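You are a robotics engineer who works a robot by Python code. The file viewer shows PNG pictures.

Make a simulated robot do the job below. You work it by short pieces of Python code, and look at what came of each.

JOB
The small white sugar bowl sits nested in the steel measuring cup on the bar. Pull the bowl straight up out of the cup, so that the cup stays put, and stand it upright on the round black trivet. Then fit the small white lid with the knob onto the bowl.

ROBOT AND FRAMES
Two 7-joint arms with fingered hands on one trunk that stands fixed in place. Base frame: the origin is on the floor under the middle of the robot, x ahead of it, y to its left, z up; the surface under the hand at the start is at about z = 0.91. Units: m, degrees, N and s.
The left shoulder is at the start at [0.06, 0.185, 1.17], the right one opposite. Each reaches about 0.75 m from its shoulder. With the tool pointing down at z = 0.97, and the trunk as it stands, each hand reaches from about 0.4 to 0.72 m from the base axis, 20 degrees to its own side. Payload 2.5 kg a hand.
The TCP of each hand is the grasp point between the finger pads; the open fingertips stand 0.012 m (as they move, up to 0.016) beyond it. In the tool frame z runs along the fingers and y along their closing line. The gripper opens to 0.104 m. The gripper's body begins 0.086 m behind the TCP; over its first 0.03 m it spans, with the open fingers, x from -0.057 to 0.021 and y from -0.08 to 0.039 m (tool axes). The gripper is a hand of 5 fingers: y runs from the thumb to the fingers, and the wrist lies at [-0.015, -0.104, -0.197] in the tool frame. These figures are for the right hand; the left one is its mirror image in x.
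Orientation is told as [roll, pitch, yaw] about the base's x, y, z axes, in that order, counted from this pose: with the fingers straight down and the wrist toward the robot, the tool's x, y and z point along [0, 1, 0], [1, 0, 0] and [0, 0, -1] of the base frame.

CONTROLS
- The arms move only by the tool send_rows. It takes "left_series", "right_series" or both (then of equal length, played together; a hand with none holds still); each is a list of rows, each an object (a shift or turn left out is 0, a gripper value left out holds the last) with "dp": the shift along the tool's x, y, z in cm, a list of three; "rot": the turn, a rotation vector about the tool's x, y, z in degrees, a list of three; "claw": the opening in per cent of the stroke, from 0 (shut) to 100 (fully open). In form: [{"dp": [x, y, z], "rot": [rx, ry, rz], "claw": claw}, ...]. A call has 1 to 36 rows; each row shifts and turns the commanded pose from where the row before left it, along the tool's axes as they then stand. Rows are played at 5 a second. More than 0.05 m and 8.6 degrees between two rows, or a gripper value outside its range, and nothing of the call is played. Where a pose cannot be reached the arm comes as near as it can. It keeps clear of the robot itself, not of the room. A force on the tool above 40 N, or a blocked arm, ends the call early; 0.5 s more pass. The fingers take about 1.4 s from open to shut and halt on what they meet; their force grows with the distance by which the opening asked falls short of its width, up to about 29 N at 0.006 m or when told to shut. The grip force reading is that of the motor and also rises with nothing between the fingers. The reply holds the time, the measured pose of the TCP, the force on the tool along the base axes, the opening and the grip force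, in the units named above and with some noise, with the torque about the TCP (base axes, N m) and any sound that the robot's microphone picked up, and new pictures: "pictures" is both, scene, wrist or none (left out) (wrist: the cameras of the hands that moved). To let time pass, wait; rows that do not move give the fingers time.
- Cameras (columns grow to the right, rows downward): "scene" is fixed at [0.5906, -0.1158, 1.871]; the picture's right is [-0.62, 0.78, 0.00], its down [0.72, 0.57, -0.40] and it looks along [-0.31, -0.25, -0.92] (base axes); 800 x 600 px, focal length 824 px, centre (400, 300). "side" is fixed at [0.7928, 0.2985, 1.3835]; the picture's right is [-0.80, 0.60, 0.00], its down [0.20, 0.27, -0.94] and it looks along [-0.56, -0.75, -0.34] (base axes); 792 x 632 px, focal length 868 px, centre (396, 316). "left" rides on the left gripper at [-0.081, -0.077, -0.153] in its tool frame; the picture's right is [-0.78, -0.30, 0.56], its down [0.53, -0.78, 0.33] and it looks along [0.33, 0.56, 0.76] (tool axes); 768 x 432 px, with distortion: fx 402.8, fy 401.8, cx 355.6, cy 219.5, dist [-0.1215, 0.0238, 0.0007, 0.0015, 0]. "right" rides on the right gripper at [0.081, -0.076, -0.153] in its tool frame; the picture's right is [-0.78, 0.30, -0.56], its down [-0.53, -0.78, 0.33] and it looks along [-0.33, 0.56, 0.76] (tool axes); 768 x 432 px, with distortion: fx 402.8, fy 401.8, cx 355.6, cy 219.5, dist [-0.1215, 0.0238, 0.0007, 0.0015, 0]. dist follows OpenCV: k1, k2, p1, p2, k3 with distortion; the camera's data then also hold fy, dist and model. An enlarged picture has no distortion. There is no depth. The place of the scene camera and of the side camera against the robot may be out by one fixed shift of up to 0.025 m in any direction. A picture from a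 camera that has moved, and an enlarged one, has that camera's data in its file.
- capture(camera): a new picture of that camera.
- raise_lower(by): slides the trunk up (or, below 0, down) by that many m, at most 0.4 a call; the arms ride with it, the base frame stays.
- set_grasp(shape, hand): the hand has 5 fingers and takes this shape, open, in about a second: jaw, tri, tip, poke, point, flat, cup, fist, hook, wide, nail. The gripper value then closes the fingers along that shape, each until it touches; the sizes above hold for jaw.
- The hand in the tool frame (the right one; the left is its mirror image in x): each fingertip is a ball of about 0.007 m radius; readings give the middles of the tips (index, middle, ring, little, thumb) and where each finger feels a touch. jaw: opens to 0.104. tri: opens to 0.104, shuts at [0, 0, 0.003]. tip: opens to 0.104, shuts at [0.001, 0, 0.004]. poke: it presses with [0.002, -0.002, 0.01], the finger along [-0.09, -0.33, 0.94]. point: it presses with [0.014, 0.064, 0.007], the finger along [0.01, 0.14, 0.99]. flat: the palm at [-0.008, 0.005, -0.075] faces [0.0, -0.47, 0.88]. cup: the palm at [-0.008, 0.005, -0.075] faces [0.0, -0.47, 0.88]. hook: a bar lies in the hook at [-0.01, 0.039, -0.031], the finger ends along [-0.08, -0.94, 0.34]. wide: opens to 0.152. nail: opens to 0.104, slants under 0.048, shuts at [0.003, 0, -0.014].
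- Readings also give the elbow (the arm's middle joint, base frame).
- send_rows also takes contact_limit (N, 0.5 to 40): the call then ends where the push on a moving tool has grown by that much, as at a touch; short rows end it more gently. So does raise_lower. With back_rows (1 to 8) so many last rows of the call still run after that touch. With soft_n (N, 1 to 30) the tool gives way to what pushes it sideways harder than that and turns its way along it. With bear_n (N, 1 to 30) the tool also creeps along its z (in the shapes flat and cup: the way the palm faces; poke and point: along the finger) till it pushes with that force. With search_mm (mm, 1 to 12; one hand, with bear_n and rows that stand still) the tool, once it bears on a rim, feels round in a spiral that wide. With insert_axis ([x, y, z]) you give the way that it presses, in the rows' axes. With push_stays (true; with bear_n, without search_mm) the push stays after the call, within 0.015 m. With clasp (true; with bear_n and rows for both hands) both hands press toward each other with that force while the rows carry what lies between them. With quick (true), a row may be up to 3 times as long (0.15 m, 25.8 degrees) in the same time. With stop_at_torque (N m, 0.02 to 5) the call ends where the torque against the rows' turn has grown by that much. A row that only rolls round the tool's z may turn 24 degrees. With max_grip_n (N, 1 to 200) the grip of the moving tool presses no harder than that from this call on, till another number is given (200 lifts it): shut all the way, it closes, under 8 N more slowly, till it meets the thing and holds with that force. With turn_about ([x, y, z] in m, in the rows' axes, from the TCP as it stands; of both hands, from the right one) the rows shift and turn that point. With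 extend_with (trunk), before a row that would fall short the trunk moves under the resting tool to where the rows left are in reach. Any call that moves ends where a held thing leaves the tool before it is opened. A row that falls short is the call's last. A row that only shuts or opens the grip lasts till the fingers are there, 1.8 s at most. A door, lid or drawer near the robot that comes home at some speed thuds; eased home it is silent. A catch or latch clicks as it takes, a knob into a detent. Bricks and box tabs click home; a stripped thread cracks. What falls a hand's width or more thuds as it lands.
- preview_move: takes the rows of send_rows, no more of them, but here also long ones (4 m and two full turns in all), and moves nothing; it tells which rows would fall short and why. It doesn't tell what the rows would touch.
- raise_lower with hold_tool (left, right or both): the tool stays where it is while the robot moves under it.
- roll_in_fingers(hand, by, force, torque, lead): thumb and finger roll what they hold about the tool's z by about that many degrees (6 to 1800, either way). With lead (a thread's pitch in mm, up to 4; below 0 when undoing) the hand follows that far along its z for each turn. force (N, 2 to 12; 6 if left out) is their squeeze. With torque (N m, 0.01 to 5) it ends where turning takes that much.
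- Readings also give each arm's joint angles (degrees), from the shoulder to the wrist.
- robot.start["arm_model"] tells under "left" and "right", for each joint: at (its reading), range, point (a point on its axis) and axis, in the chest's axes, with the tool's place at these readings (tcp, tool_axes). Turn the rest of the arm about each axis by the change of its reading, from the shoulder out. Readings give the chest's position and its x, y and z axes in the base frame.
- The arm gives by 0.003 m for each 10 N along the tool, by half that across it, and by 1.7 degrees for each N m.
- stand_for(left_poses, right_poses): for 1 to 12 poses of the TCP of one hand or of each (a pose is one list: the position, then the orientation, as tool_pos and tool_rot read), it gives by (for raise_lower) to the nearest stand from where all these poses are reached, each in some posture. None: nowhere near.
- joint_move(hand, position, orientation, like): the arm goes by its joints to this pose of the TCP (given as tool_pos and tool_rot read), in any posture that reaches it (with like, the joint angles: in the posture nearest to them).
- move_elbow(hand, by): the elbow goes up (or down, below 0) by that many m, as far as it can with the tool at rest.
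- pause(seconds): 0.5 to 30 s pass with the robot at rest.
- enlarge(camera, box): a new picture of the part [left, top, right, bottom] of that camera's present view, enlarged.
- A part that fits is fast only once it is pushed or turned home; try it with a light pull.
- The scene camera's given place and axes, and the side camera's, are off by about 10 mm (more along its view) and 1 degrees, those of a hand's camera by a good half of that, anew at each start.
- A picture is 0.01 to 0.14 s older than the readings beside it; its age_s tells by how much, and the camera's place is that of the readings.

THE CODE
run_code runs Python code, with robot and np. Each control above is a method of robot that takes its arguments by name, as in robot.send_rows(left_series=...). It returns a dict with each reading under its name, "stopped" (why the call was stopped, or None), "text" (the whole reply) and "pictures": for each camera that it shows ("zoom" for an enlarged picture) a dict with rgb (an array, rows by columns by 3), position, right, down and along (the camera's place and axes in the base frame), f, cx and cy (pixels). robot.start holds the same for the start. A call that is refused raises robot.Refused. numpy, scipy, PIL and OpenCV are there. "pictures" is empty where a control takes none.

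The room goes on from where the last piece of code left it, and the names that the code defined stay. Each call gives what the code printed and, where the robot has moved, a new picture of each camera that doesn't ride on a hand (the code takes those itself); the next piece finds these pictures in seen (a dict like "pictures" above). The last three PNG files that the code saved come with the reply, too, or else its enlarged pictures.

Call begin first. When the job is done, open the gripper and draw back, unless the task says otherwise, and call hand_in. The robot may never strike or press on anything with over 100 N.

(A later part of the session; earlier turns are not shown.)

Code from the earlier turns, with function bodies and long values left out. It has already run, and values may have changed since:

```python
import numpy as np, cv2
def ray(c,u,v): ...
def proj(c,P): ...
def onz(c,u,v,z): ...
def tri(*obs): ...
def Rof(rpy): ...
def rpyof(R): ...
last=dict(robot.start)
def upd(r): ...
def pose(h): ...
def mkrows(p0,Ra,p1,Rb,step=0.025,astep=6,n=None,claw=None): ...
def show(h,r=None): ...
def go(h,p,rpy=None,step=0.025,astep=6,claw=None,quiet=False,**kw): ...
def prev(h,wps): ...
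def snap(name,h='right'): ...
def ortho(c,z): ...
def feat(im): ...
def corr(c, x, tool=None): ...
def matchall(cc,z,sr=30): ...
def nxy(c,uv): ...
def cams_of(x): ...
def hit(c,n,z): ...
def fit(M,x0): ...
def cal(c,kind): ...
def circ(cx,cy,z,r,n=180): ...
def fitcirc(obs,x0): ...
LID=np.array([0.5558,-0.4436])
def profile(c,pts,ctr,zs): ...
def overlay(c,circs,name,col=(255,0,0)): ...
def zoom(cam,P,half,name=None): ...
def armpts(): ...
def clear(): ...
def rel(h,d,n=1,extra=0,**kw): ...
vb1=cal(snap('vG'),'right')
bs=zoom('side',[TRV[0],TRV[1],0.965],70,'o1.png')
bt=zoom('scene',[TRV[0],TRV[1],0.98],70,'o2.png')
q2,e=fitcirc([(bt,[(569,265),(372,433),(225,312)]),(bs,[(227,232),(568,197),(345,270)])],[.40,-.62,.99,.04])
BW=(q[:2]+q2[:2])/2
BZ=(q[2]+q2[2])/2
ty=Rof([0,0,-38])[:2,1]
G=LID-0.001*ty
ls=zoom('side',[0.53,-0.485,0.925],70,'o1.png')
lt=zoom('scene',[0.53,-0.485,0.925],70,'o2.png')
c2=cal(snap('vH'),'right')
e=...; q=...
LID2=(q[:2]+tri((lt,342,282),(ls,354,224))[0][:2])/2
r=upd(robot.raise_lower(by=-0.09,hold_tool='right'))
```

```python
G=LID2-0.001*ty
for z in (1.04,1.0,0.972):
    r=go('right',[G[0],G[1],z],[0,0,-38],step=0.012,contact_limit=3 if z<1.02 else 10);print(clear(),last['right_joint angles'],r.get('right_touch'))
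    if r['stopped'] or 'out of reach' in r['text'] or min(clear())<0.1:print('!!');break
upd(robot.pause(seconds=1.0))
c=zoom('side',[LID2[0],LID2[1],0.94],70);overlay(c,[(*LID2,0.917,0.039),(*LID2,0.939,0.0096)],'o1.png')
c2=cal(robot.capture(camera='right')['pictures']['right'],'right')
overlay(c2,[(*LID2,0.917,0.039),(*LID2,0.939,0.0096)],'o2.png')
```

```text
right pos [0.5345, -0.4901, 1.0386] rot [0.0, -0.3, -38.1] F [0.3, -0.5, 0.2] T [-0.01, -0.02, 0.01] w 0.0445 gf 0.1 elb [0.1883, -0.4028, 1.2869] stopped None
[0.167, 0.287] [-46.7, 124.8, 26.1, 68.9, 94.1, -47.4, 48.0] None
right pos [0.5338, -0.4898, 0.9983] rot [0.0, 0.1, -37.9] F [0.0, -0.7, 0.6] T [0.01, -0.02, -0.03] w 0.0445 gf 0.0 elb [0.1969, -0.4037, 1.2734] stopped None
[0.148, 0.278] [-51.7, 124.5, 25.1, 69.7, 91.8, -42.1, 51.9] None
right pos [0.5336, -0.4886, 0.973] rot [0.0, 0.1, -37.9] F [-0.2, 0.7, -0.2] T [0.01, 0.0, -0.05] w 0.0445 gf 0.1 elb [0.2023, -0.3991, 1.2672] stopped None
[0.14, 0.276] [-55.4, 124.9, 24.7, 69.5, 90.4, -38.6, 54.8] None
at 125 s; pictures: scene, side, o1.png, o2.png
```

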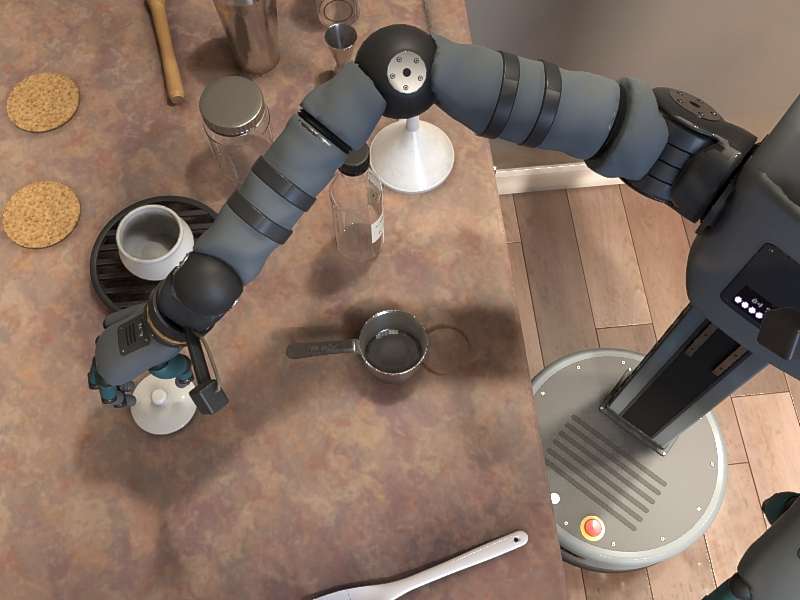

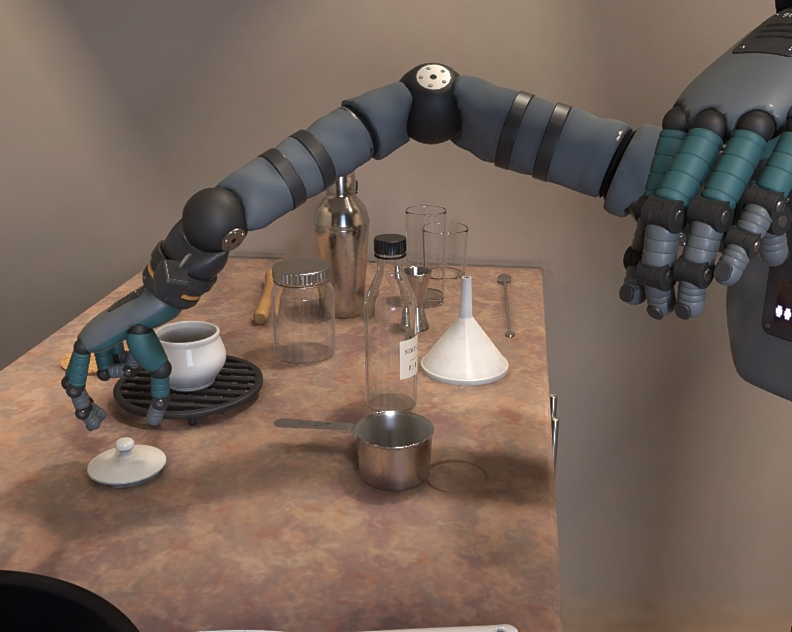

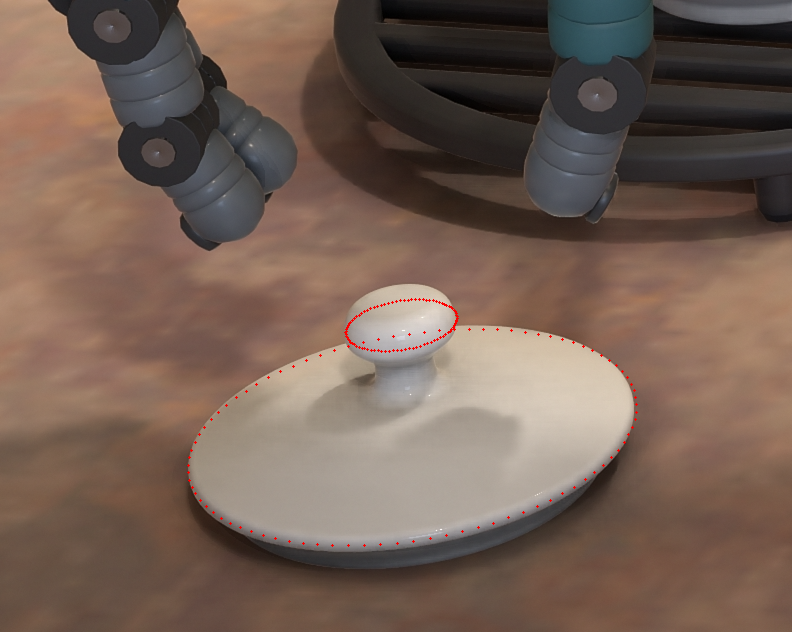

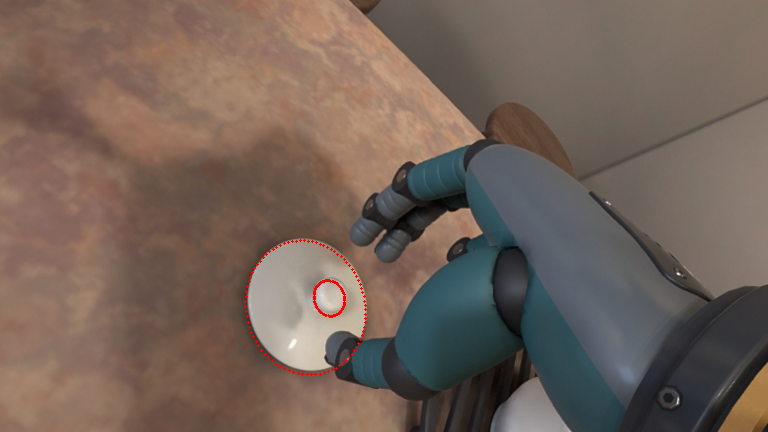

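```python
for z in (0.955,0.9425):
    r=go('right',[G[0],G[1],z],[0,0,-38],step=0.004,contact_limit=3);print(clear(),last['right_joint angles'],r.get('right_touch'))
    if r['stopped'] or 'out of reach' in r['text'] or min(clear())<0.1:print('!!');break
r=upd(robot.send_rows(right_series=[{'claw':28},{},{}]));show('right');print(r['right_fingertips'],r.get('right_touch'))
def tipsov(c,name,extra=[]):
    p,R=pose('right');T=np.array(last['right_fingertips'])[[0,1,4]]@R.T+p
    overlay(c,[(*t,0.007) for t in T]+extra,name)
c=zoom('side',[LID2[0],LID2[1],0.94],70);tipsov(c,'o1.png',[(*LID2,0.939,0.0096)])
c=zoom('scene',[LID2[0],LID2[1],0.94],70);tipsov(c,'o3.png',[(*LID2,0.939,0.0096)])
c2=cal(robot.enlarge(camera='right',box=[230,170,490,370])['pictures']['zoom'],'right')
tipsov(c2,'o2.png',[(*LID2,0.939,0.0096)])
```

```text
right pos [0.5343, -0.4905, 0.9551] rot [0.0, 0.1, -37.9] F [-0.7, 0.1, -0.6] T [0.0, 0.0, 0.02] w 0.0445 gf 0.0 elb [0.2052, -0.402, 1.2569] stopped None
[0.129, 0.268] [-58.8, 125.3, 24.7, 68.5, 89.8, -35.9, 56.3] None
right pos [0.5354, -0.4896, 0.9421] rot [0.0, 0.1, -37.9] F [-0.3, 0.6, -0.4] T [0.02, 0.02, -0.01] w 0.0445 gf 0.0 elb [0.2122, -0.3994, 1.2545] stopped None
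[0.127, 0.27] [-60.9, 125.8, 24.4, 68.3, 88.8, -34.0, 58.3] None
right pos [0.5354, -0.4895, 0.9423] rot [0.0, 0.1, -37.9] F [-0.7, -0.1, 0.0] T [-0.05, 0.0, 0.0] w 0.0298 gf 0.1 elb [0.213, -0.3991, 1.2563] stopped None
[[0.0093, 0.0229, 0.0036], [-0.0091, 0.0213, 0.0039], [-0.0255, -0.0069, -0.0548], [-0.0356, -0.0083, -0.0623], [-0.0002, -0.0225, 0.0028]] None
at 130 s; pictures: scene, side, o1.png, o3.png, o2.png
```

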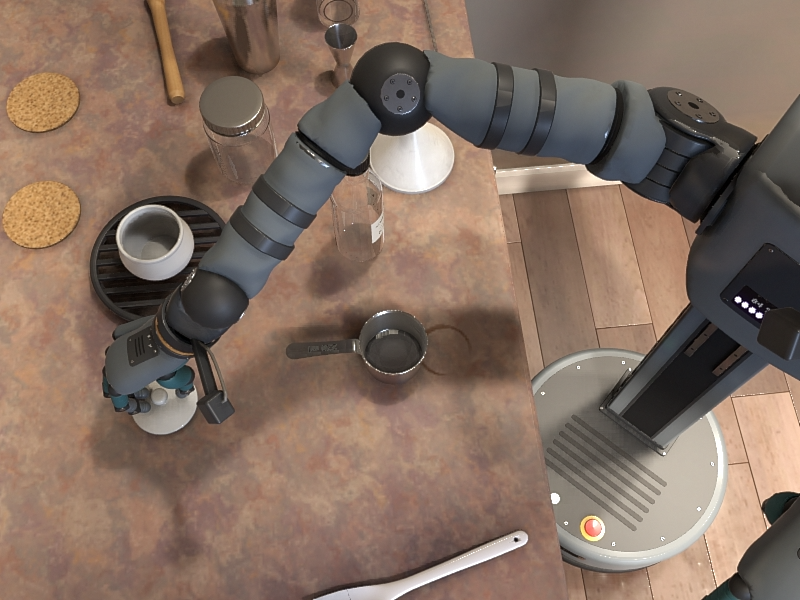

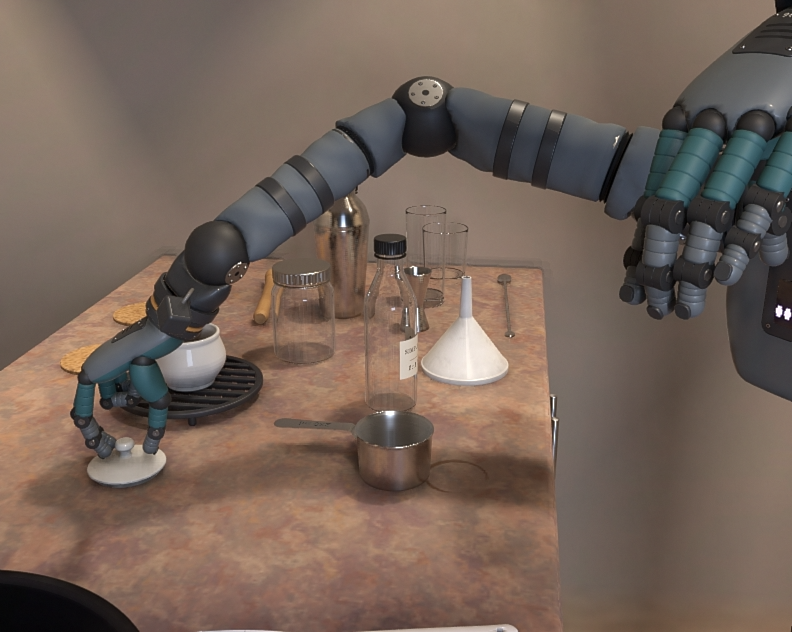

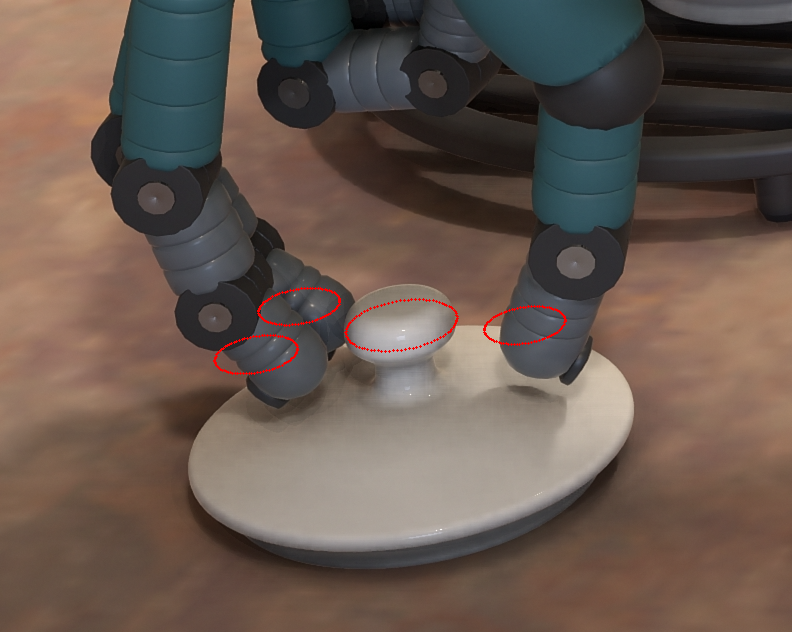

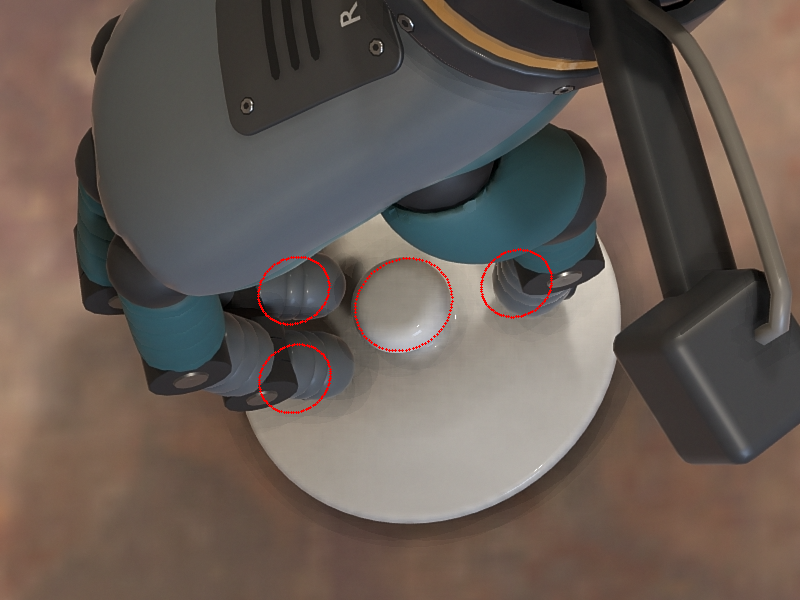

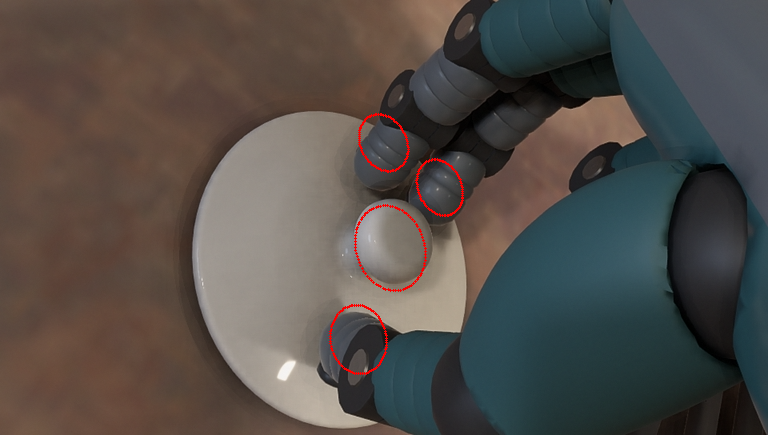

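```python
r=rel('right',[0.0015*ty[0]-0.0003,0.0015*ty[1]-0.0005,0.001],n=2,extra=2)
r=upd(robot.send_rows(right_series=[{'claw':0},{},{},{},{},{}],max_grip_n=6));show('right');print(r['right_fingertips'],r.get('right_touch'))
r=upd(robot.pause(seconds=0.8));show('right');print(r.get('right_touch'))
c=zoom('side',[LID2[0],LID2[1],0.94],70);overlay(c,[(*LID2,0.917,0.039),(*LID2,0.939,0.0096)],'o1.png')
c=zoom('scene',[LID2[0],LID2[1],0.94],70);overlay(c,[(*LID2,0.917,0.039),(*LID2,0.939,0.0096)],'o2.png')
```

```text
right pos [0.5355, -0.4896, 0.9421] rot [0.0, 0.1, -37.9] F [0.6, -0.1, 0.6] T [0.0, 0.04, 0.0] w 0.0297 gf 0.1 elb [0.2126, -0.395, 1.2542] stopped None
right pos [0.5357, -0.4901, 0.9422] rot [0.0, 0.3, -38.4] F [0.4, 0.0, -0.6] T [-0.03, 0.01, 0.03] w 0.0139 gf 4.5 elb [0.2142, -0.3988, 1.2515] stopped None
[[0.0098, 0.0137, 0.0044], [-0.0092, 0.0142, 0.0039], [-0.0254, -0.006, -0.0631], [-0.0371, -0.0066, -0.068], [0.0005, -0.0143, 0.0028]] [[0.0063, 0.0085, 0.0035], [-0.0064, 0.0094, 0.0045], None, None, [0.0007, -0.0089, 0.003]]
right pos [0.5357, -0.4899, 0.9422] rot [0.0, 0.2, -38.4] F [0.0, 0.2, -1.1] T [-0.02, 0.0, 0.03] w 0.0138 gf 6.0 elb [0.2142, -0.3988, 1.2515] stopped None
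[[0.006, 0.0092, 0.0042], [-0.0059, 0.008, 0.0035], None, None, [0.0006, -0.0101, 0.0031]]
at 134 s; pictures: scene, side, o1.png, o2.png
```

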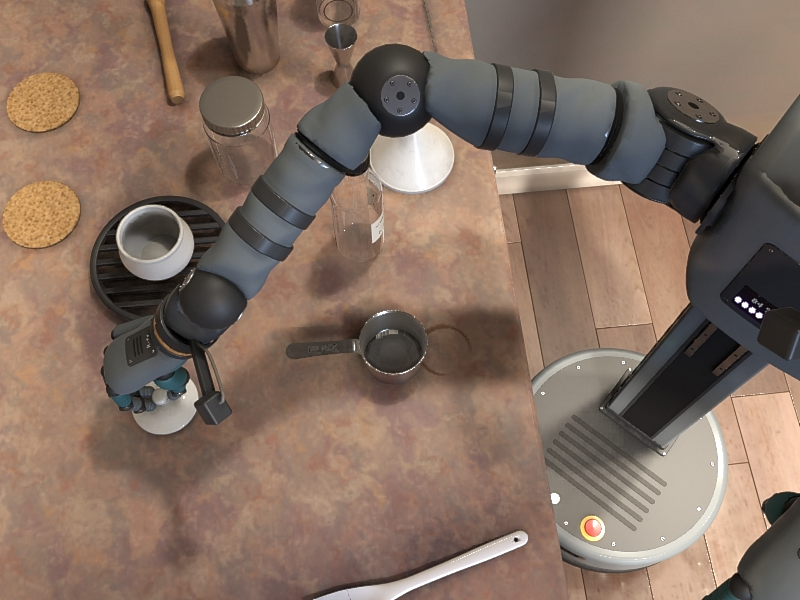

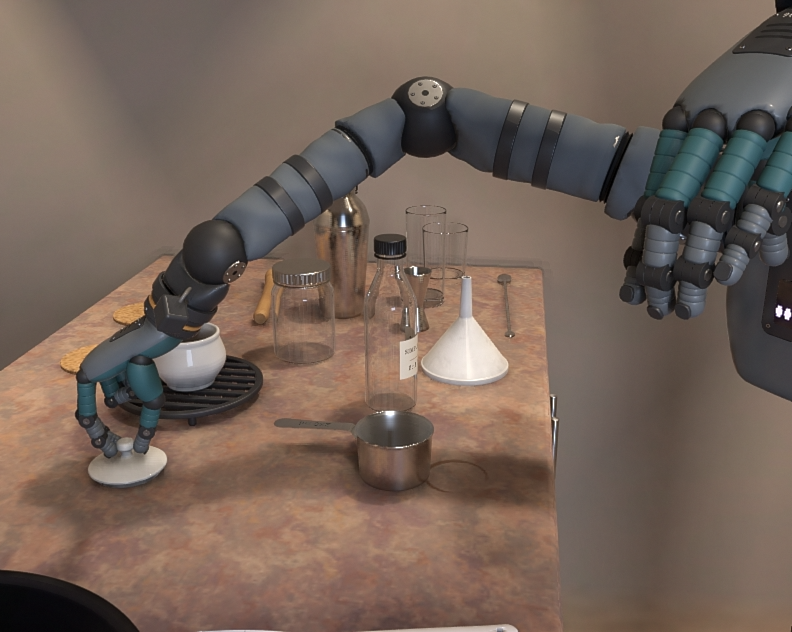

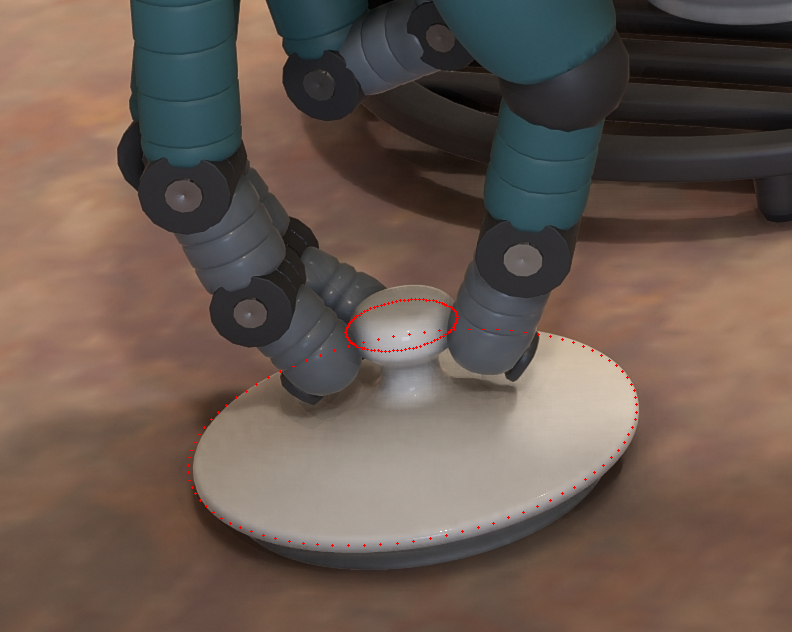

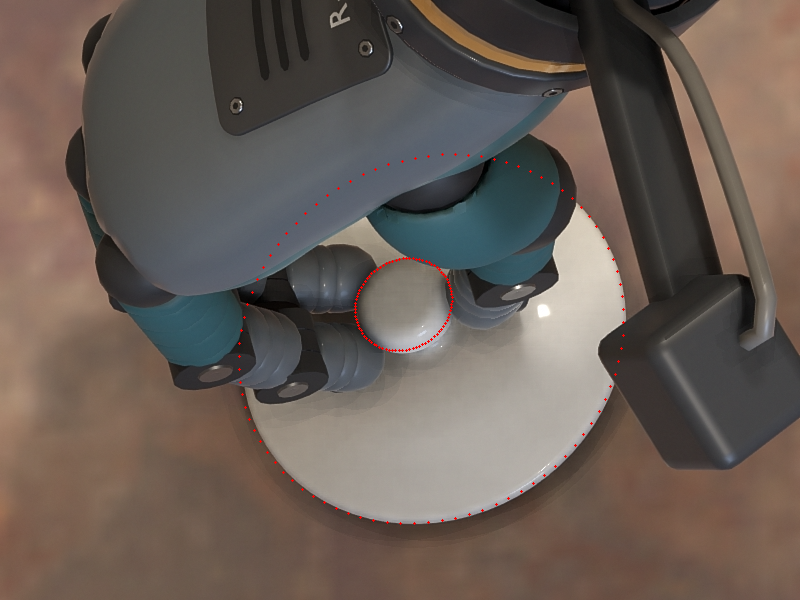

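```python
pg,Rg=pose('right')
r=rel('right',[0,0,0.012],n=6,extra=3,max_grip_n=8);print(r.get('right_touch'))
c=zoom('side',[LID2[0],LID2[1],0.945],70);p,R=pose('right');d=p-pg
overlay(c,[(*(LID2+d[:2]),0.917+d[2],0.039),(*(LID2+d[:2]),0.939+d[2],0.0096)],'o1.png')
if r.get('right_touch'):
    r=rel('right',[0,0,0.10],n=12,extra=2);print(r.get('right_touch'),clear(),last['right_joint angles'])
    p,R=pose('right');d=p-pg
    c=zoom('side',p-[0,0,0.01],70)
    overlay(c,[(*(LID2+d[:2]),0.917+d[2],0.039),(*(LID2+d[:2]),0.939+d[2],0.0096)],'o2.png')
```

```text
right pos [0.536, -0.491, 0.954] rot [0.0, 0.3, -38.4] F [-0.4, -0.3, -1.0] T [0.03, -0.01, 0.01] w 0.0144 gf 8.2 elb [0.2108, -0.3977, 1.2588] stopped None
[[0.0055, 0.009, 0.0026], [-0.0052, 0.009, 0.003], None, None, [0.0013, -0.008, 0.0037]]
right pos [0.5364, -0.4882, 1.0549] rot [0.0, 0.3, -38.4] F [0.1, 0.3, -0.8] T [0.0, 0.04, 0.02] w 0.0147 gf 8.1 elb [0.1886, -0.399, 1.2923] stopped None
[[0.0053, 0.009, 0.0037], [-0.0063, 0.0083, 0.003], None, None, [-0.0003, -0.0095, 0.0035]] [0.177, 0.293] [-45.7, 125.3, 27.4, 67.2, 95.6, -50.3, 46.0]
at 139 s; pictures: scene, side, o1.png, o2.png
```

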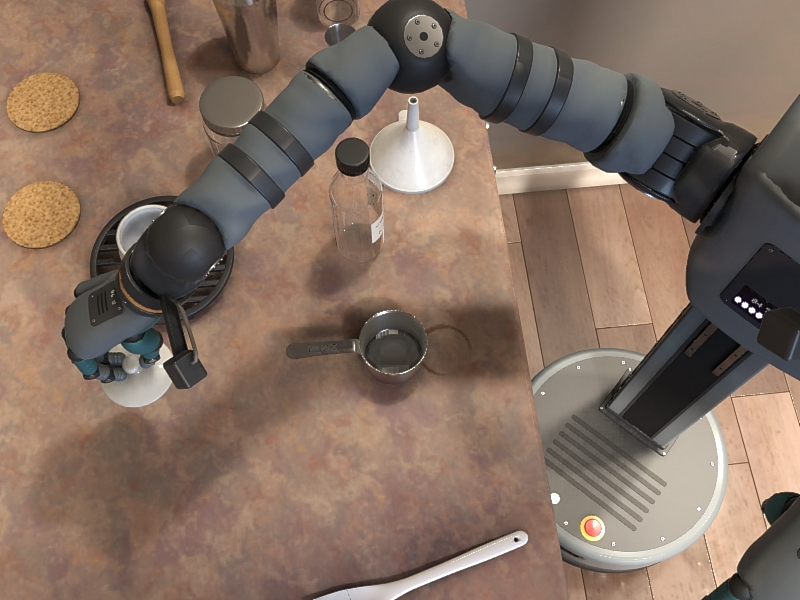

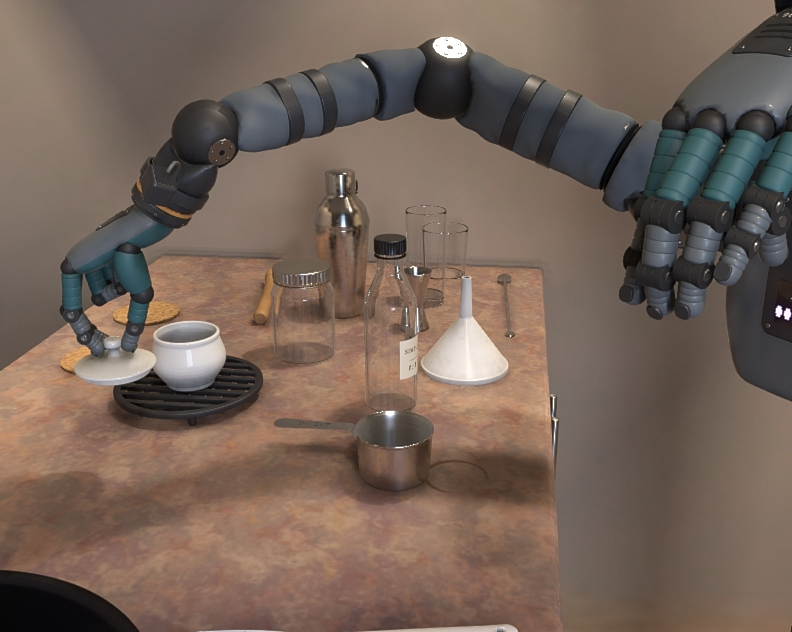

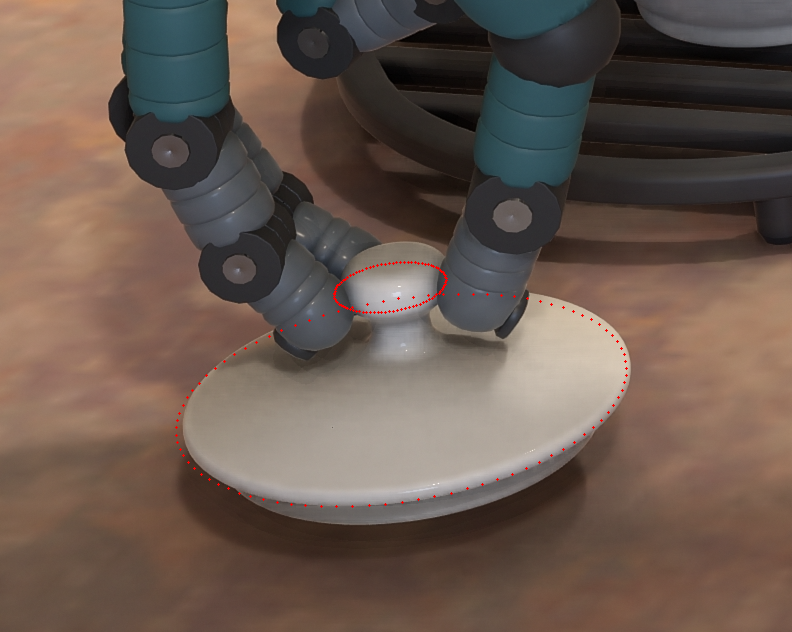

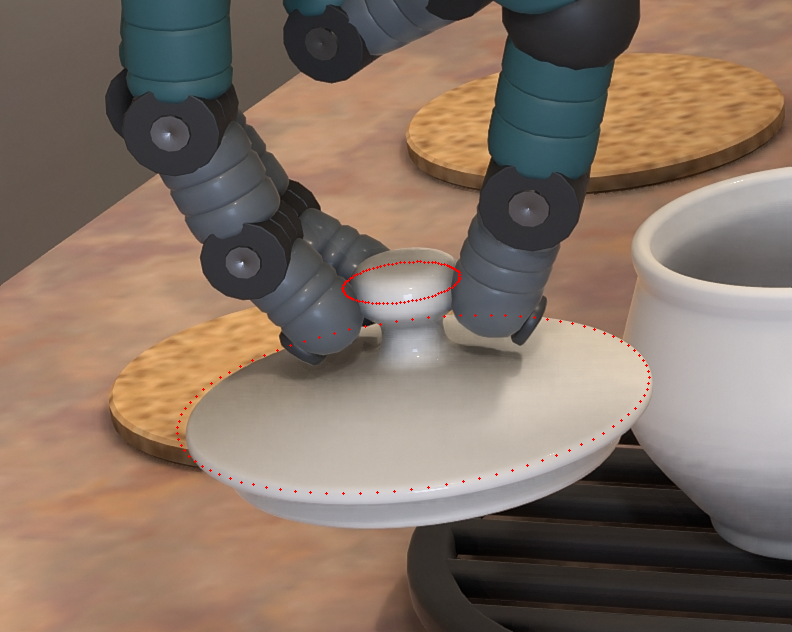

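```python
r=upd(robot.raise_lower(by=0.05));show('right')
off=np.array([0.0012,0.0002])  # TCP minus lid centre, roughly
for p,y in [([0.47,-0.555,1.085],-42),([BW[0]+off[0],BW[1]+off[1],1.065],-45),([BW[0]+off[0],BW[1]+off[1],1.042],-45)]:
    r=go('right',p,[0,0,y],step=0.012,astep=2);print(clear(),last['right_joint angles'],r.get('right_touch'))
    if min(clear())<0.11 or r['stopped']:break
upd(robot.pause(seconds=0.6));p,R=pose('right')
def look(zl):
    global s1,s2,s3
    p,R=pose('right')
    qs=[(*BW,BZ,0.039),(*BW,zl,0.039)]
    s1=zoom('side',[BW[0],BW[1],1.0],66);overlay(s1,qs,'o1.png')
    s2=zoom('scene',[BW[0],BW[1],1.0],66);overlay(s2,qs,'o2.png')
    s3=cal(robot.enlarge(camera='right',box=[220,170,500,390])['pictures']['zoom'],'right');overlay(s3,qs,'o3.png')
look(p[2]-0.0255)
```

```text
right pos [0.5362, -0.4905, 1.104] rot [0.0, 0.3, -38.4] F [0.2, -0.2, -0.8] T [0.04, -0.03, 0.0] w 0.0126 gf 8.0 elb [0.1913, -0.4017, 1.3382] stopped None
right pos [0.4697, -0.5558, 1.0845] rot [-0.2, -0.2, -41.8] F [0.1, 0.6, -0.9] T [0.02, 0.0, 0.01] w 0.0128 gf 8.8 elb [0.1314, -0.4375, 1.3138] stopped None
[0.187, 0.289] [-33.0, 110.6, 20.1, 73.3, 85.8, -51.8, 43.2] [[0.0053, 0.0095, 0.003], [-0.0056, 0.0079, 0.0029], None, None, [-0.0004, -0.0091, 0.0033]]
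right pos [0.4049, -0.6203, 1.0652] rot [0.4, 0.0, -44.9] F [0.4, 0.5, -0.5] T [-0.02, 0.01, 0.02] w 0.0143 gf 7.8 elb [0.0847, -0.4558, 1.2494] stopped None
[0.155, 0.219] [-13.8, 92.3, 16.5, 70.6, 73.7, -60.2, 30.5] [[0.0055, 0.0096, 0.0027], [-0.0057, 0.0087, 0.0026], None, None, [-0.0002, -0.0095, 0.0028]]
right pos [0.4072, -0.6201, 1.0418] rot [-0.1, -0.2, -44.8] F [0.1, -0.8, -1.4] T [0.01, 0.03, 0.01] w 0.0144 gf 7.9 elb [0.082, -0.4575, 1.2467] stopped None
[0.143, 0.215] [-16.8, 92.0, 14.5, 71.4, 73.0, -55.7, 33.0] [[0.0053, 0.009, 0.004], [-0.0063, 0.0089, 0.0032], None, None, [-0.0002, -0.0088, 0.0029]]
at 146 s; pictures: scene, side, o1.png, o2.png, o3.png
```

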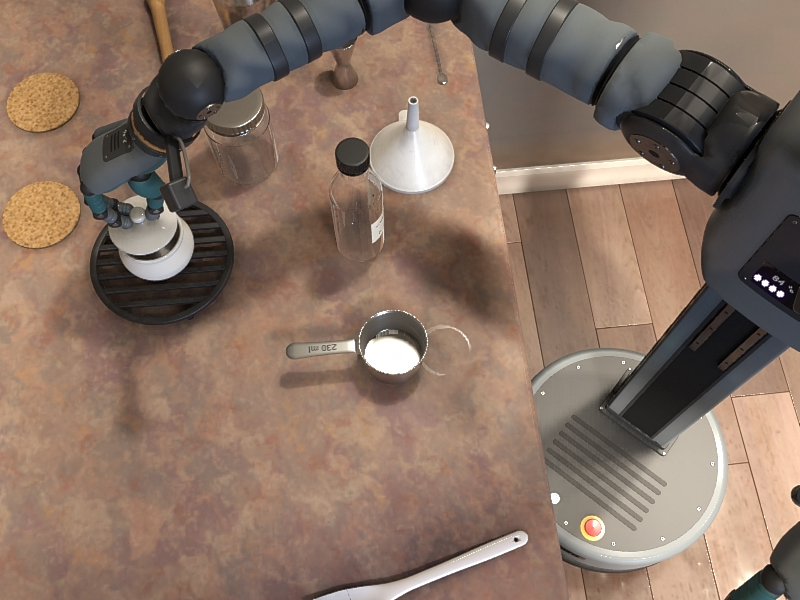

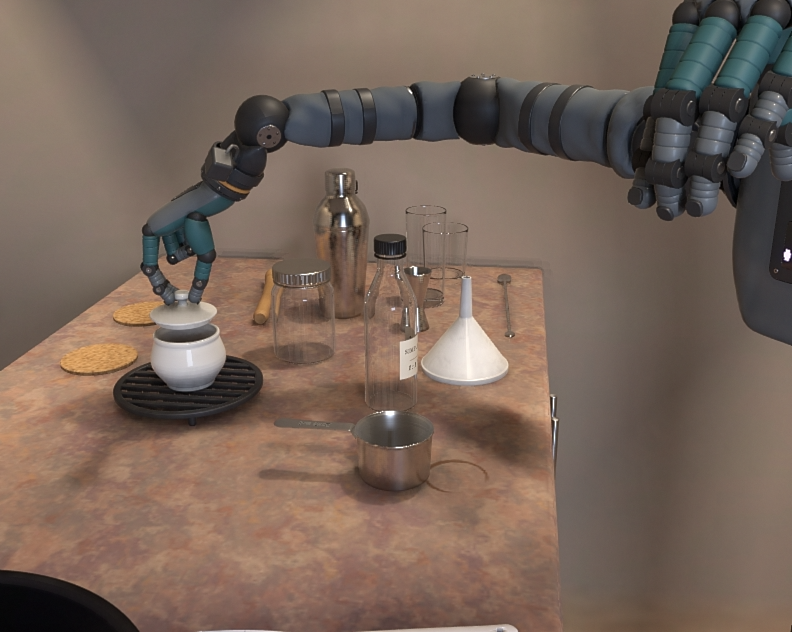

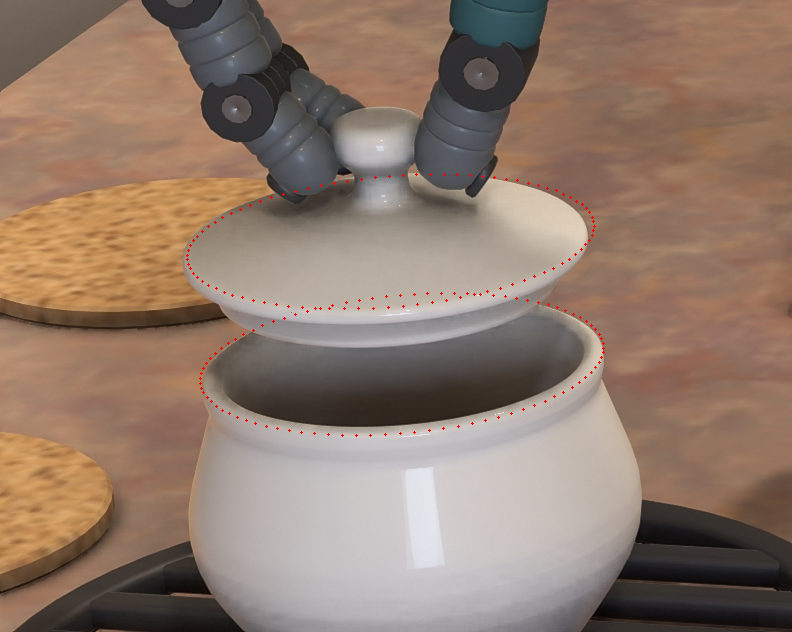

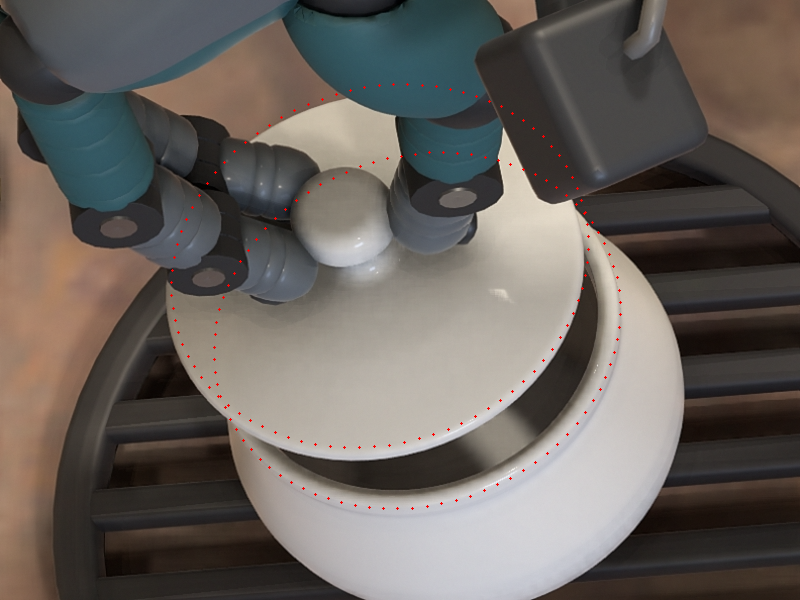

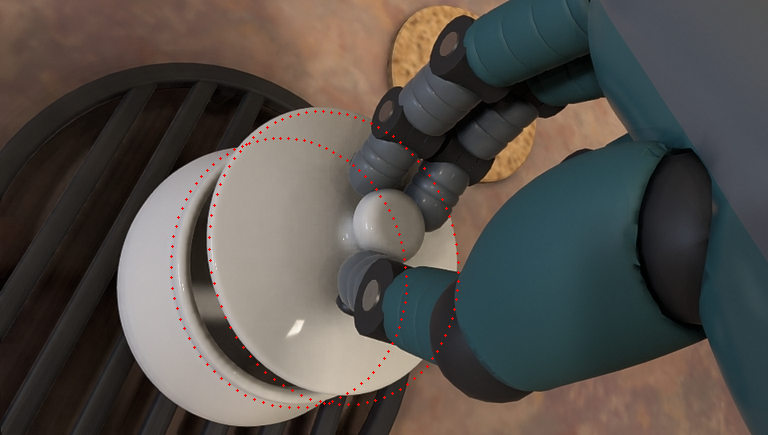

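```python
q,e=fitcirc([(s1,[(184,268),(588,238),(350,316),(530,187),(235,210)]),(s2,[(166,297),(584,252),(350,459),(345,100),(230,418),(520,390)])],[.40,-.62,1.01,.04]);print(q,e,q[:2]-BW)
print('knob',tri((s1,376,140),(s2,342,217)))
p,R=pose('right')
d=np.r_[BW-q[:2],1.0035-q[2]];print(d)
r=rel('right',d,n=8,extra=3,contact_limit=2.5);print(r.get('right_touch'),clear())
p,R=pose('right');look(1.0035)
```

```text
[ 0.4064 -0.62    1.0161  0.0394] 0.0011136641286206214 [0.0017 0.0006]
knob (array([ 0.4067, -0.6199,  1.0376]), [0.0003, 0.0003])
[-0.0017 -0.0006 -0.0126]
right pos [0.4066, -0.6202, 1.0298] rot [-0.1, -0.3, -44.8] F [-0.5, -0.1, -1.4] T [0.0, -0.03, 0.02] w 0.0144 gf 8.1 elb [0.083, -0.4536, 1.2457] stopped None
[[0.0048, 0.0096, 0.0026], [-0.0068, 0.0088, 0.0029], None, None, [0.0001, -0.0092, 0.0028]] [0.136, 0.214]
at 149 s; pictures: scene, side, o1.png, o2.png, o3.png
```

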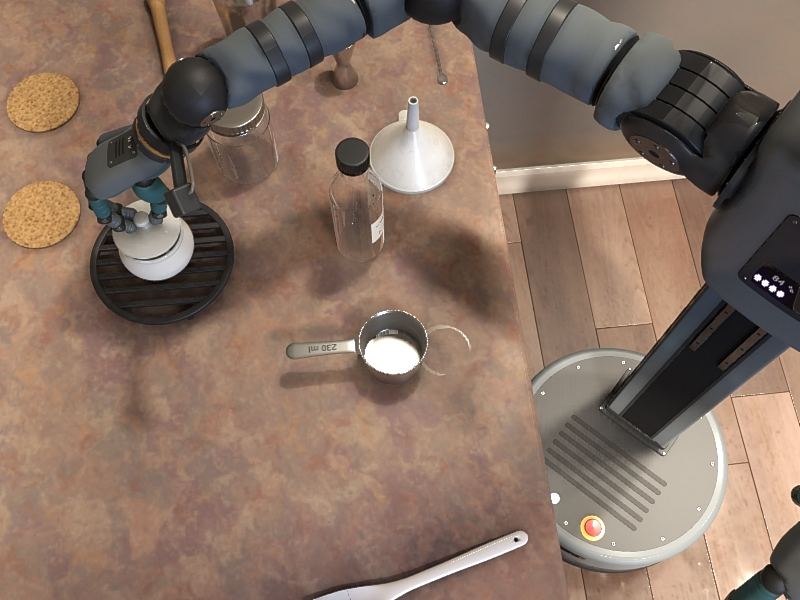

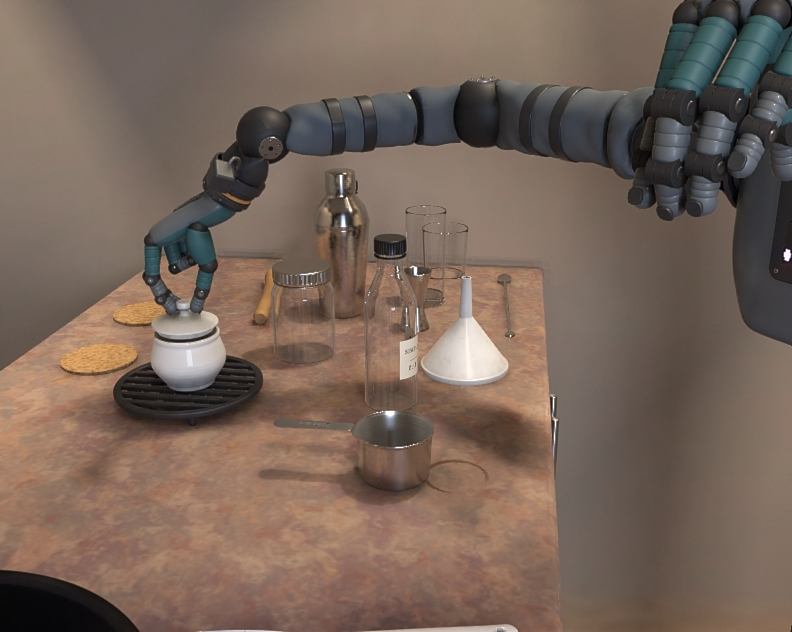

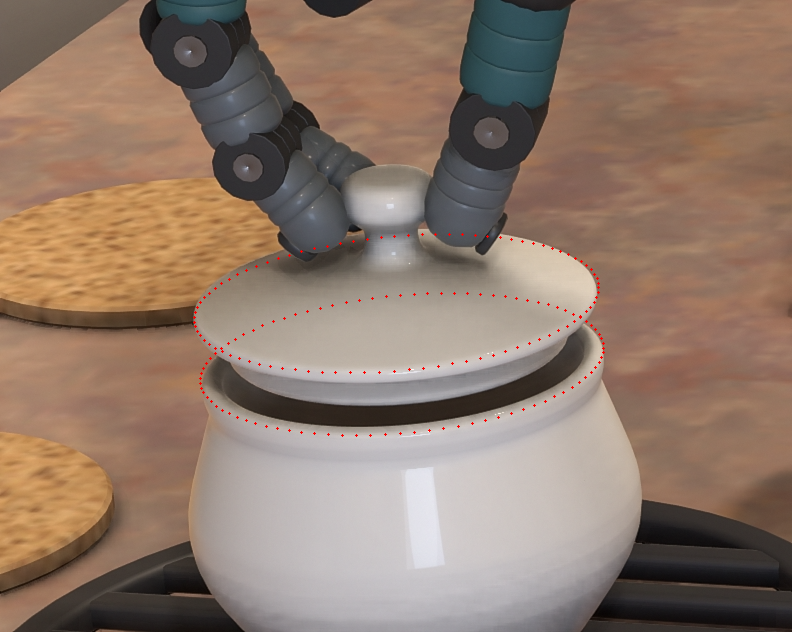

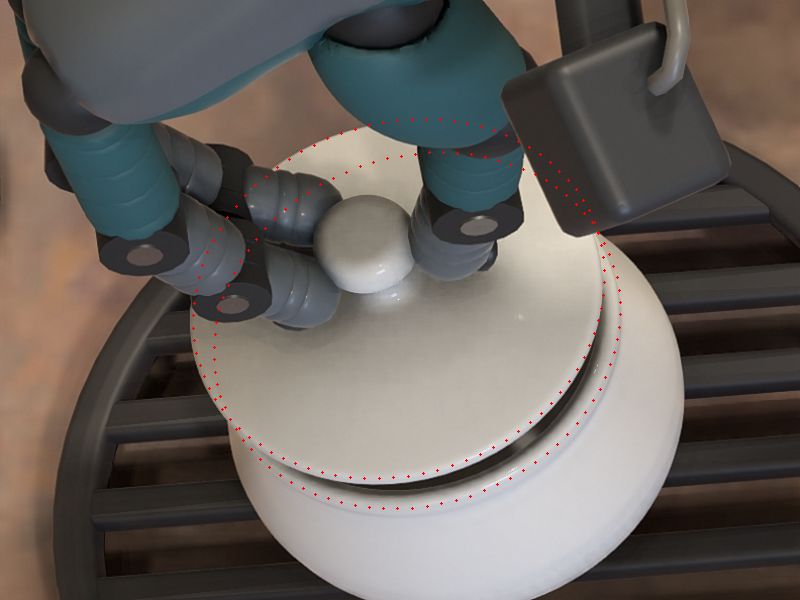

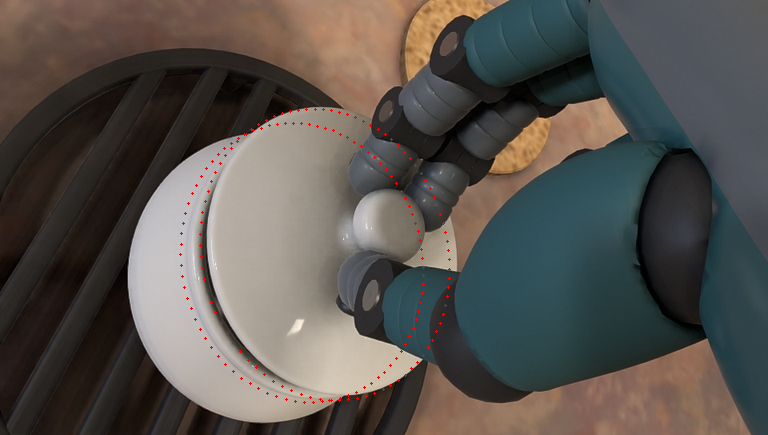

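```python
r=rel('right',[-0.0004,-0.0003,-0.013],n=18,contact_limit=3);print(r.get('right_touch'),clear())
print([l for l in r['text'].split('\n') if 'sound' in l or 'heard' in l or 'click' in l])
r=upd(robot.pause(seconds=0.8));show('right')
p,R=pose('right');look(p[2]-0.0263)
```

```text
right pos [0.405, -0.6204, 1.0179] rot [-0.1, -0.3, -44.8] F [-0.3, -0.5, 1.4] T [0.0, 0.01, -0.03] w 0.0144 gf 8.2 elb [0.0847, -0.449, 1.2484] stopped None
[[0.0057, 0.009, 0.0034], [-0.0058, 0.0084, 0.0031], None, None, [0.0002, -0.009, 0.0033]] [0.13, 0.215]
[]
right pos [0.4048, -0.6204, 1.0177] rot [-0.1, -0.3, -44.8] F [-0.2, -0.2, 1.5] T [0.03, 0.02, 0.01] w 0.0145 gf 7.7 elb [0.086, -0.4558, 1.2464] stopped None
at 153 s; pictures: scene, side, o1.png, o2.png, o3.png
```

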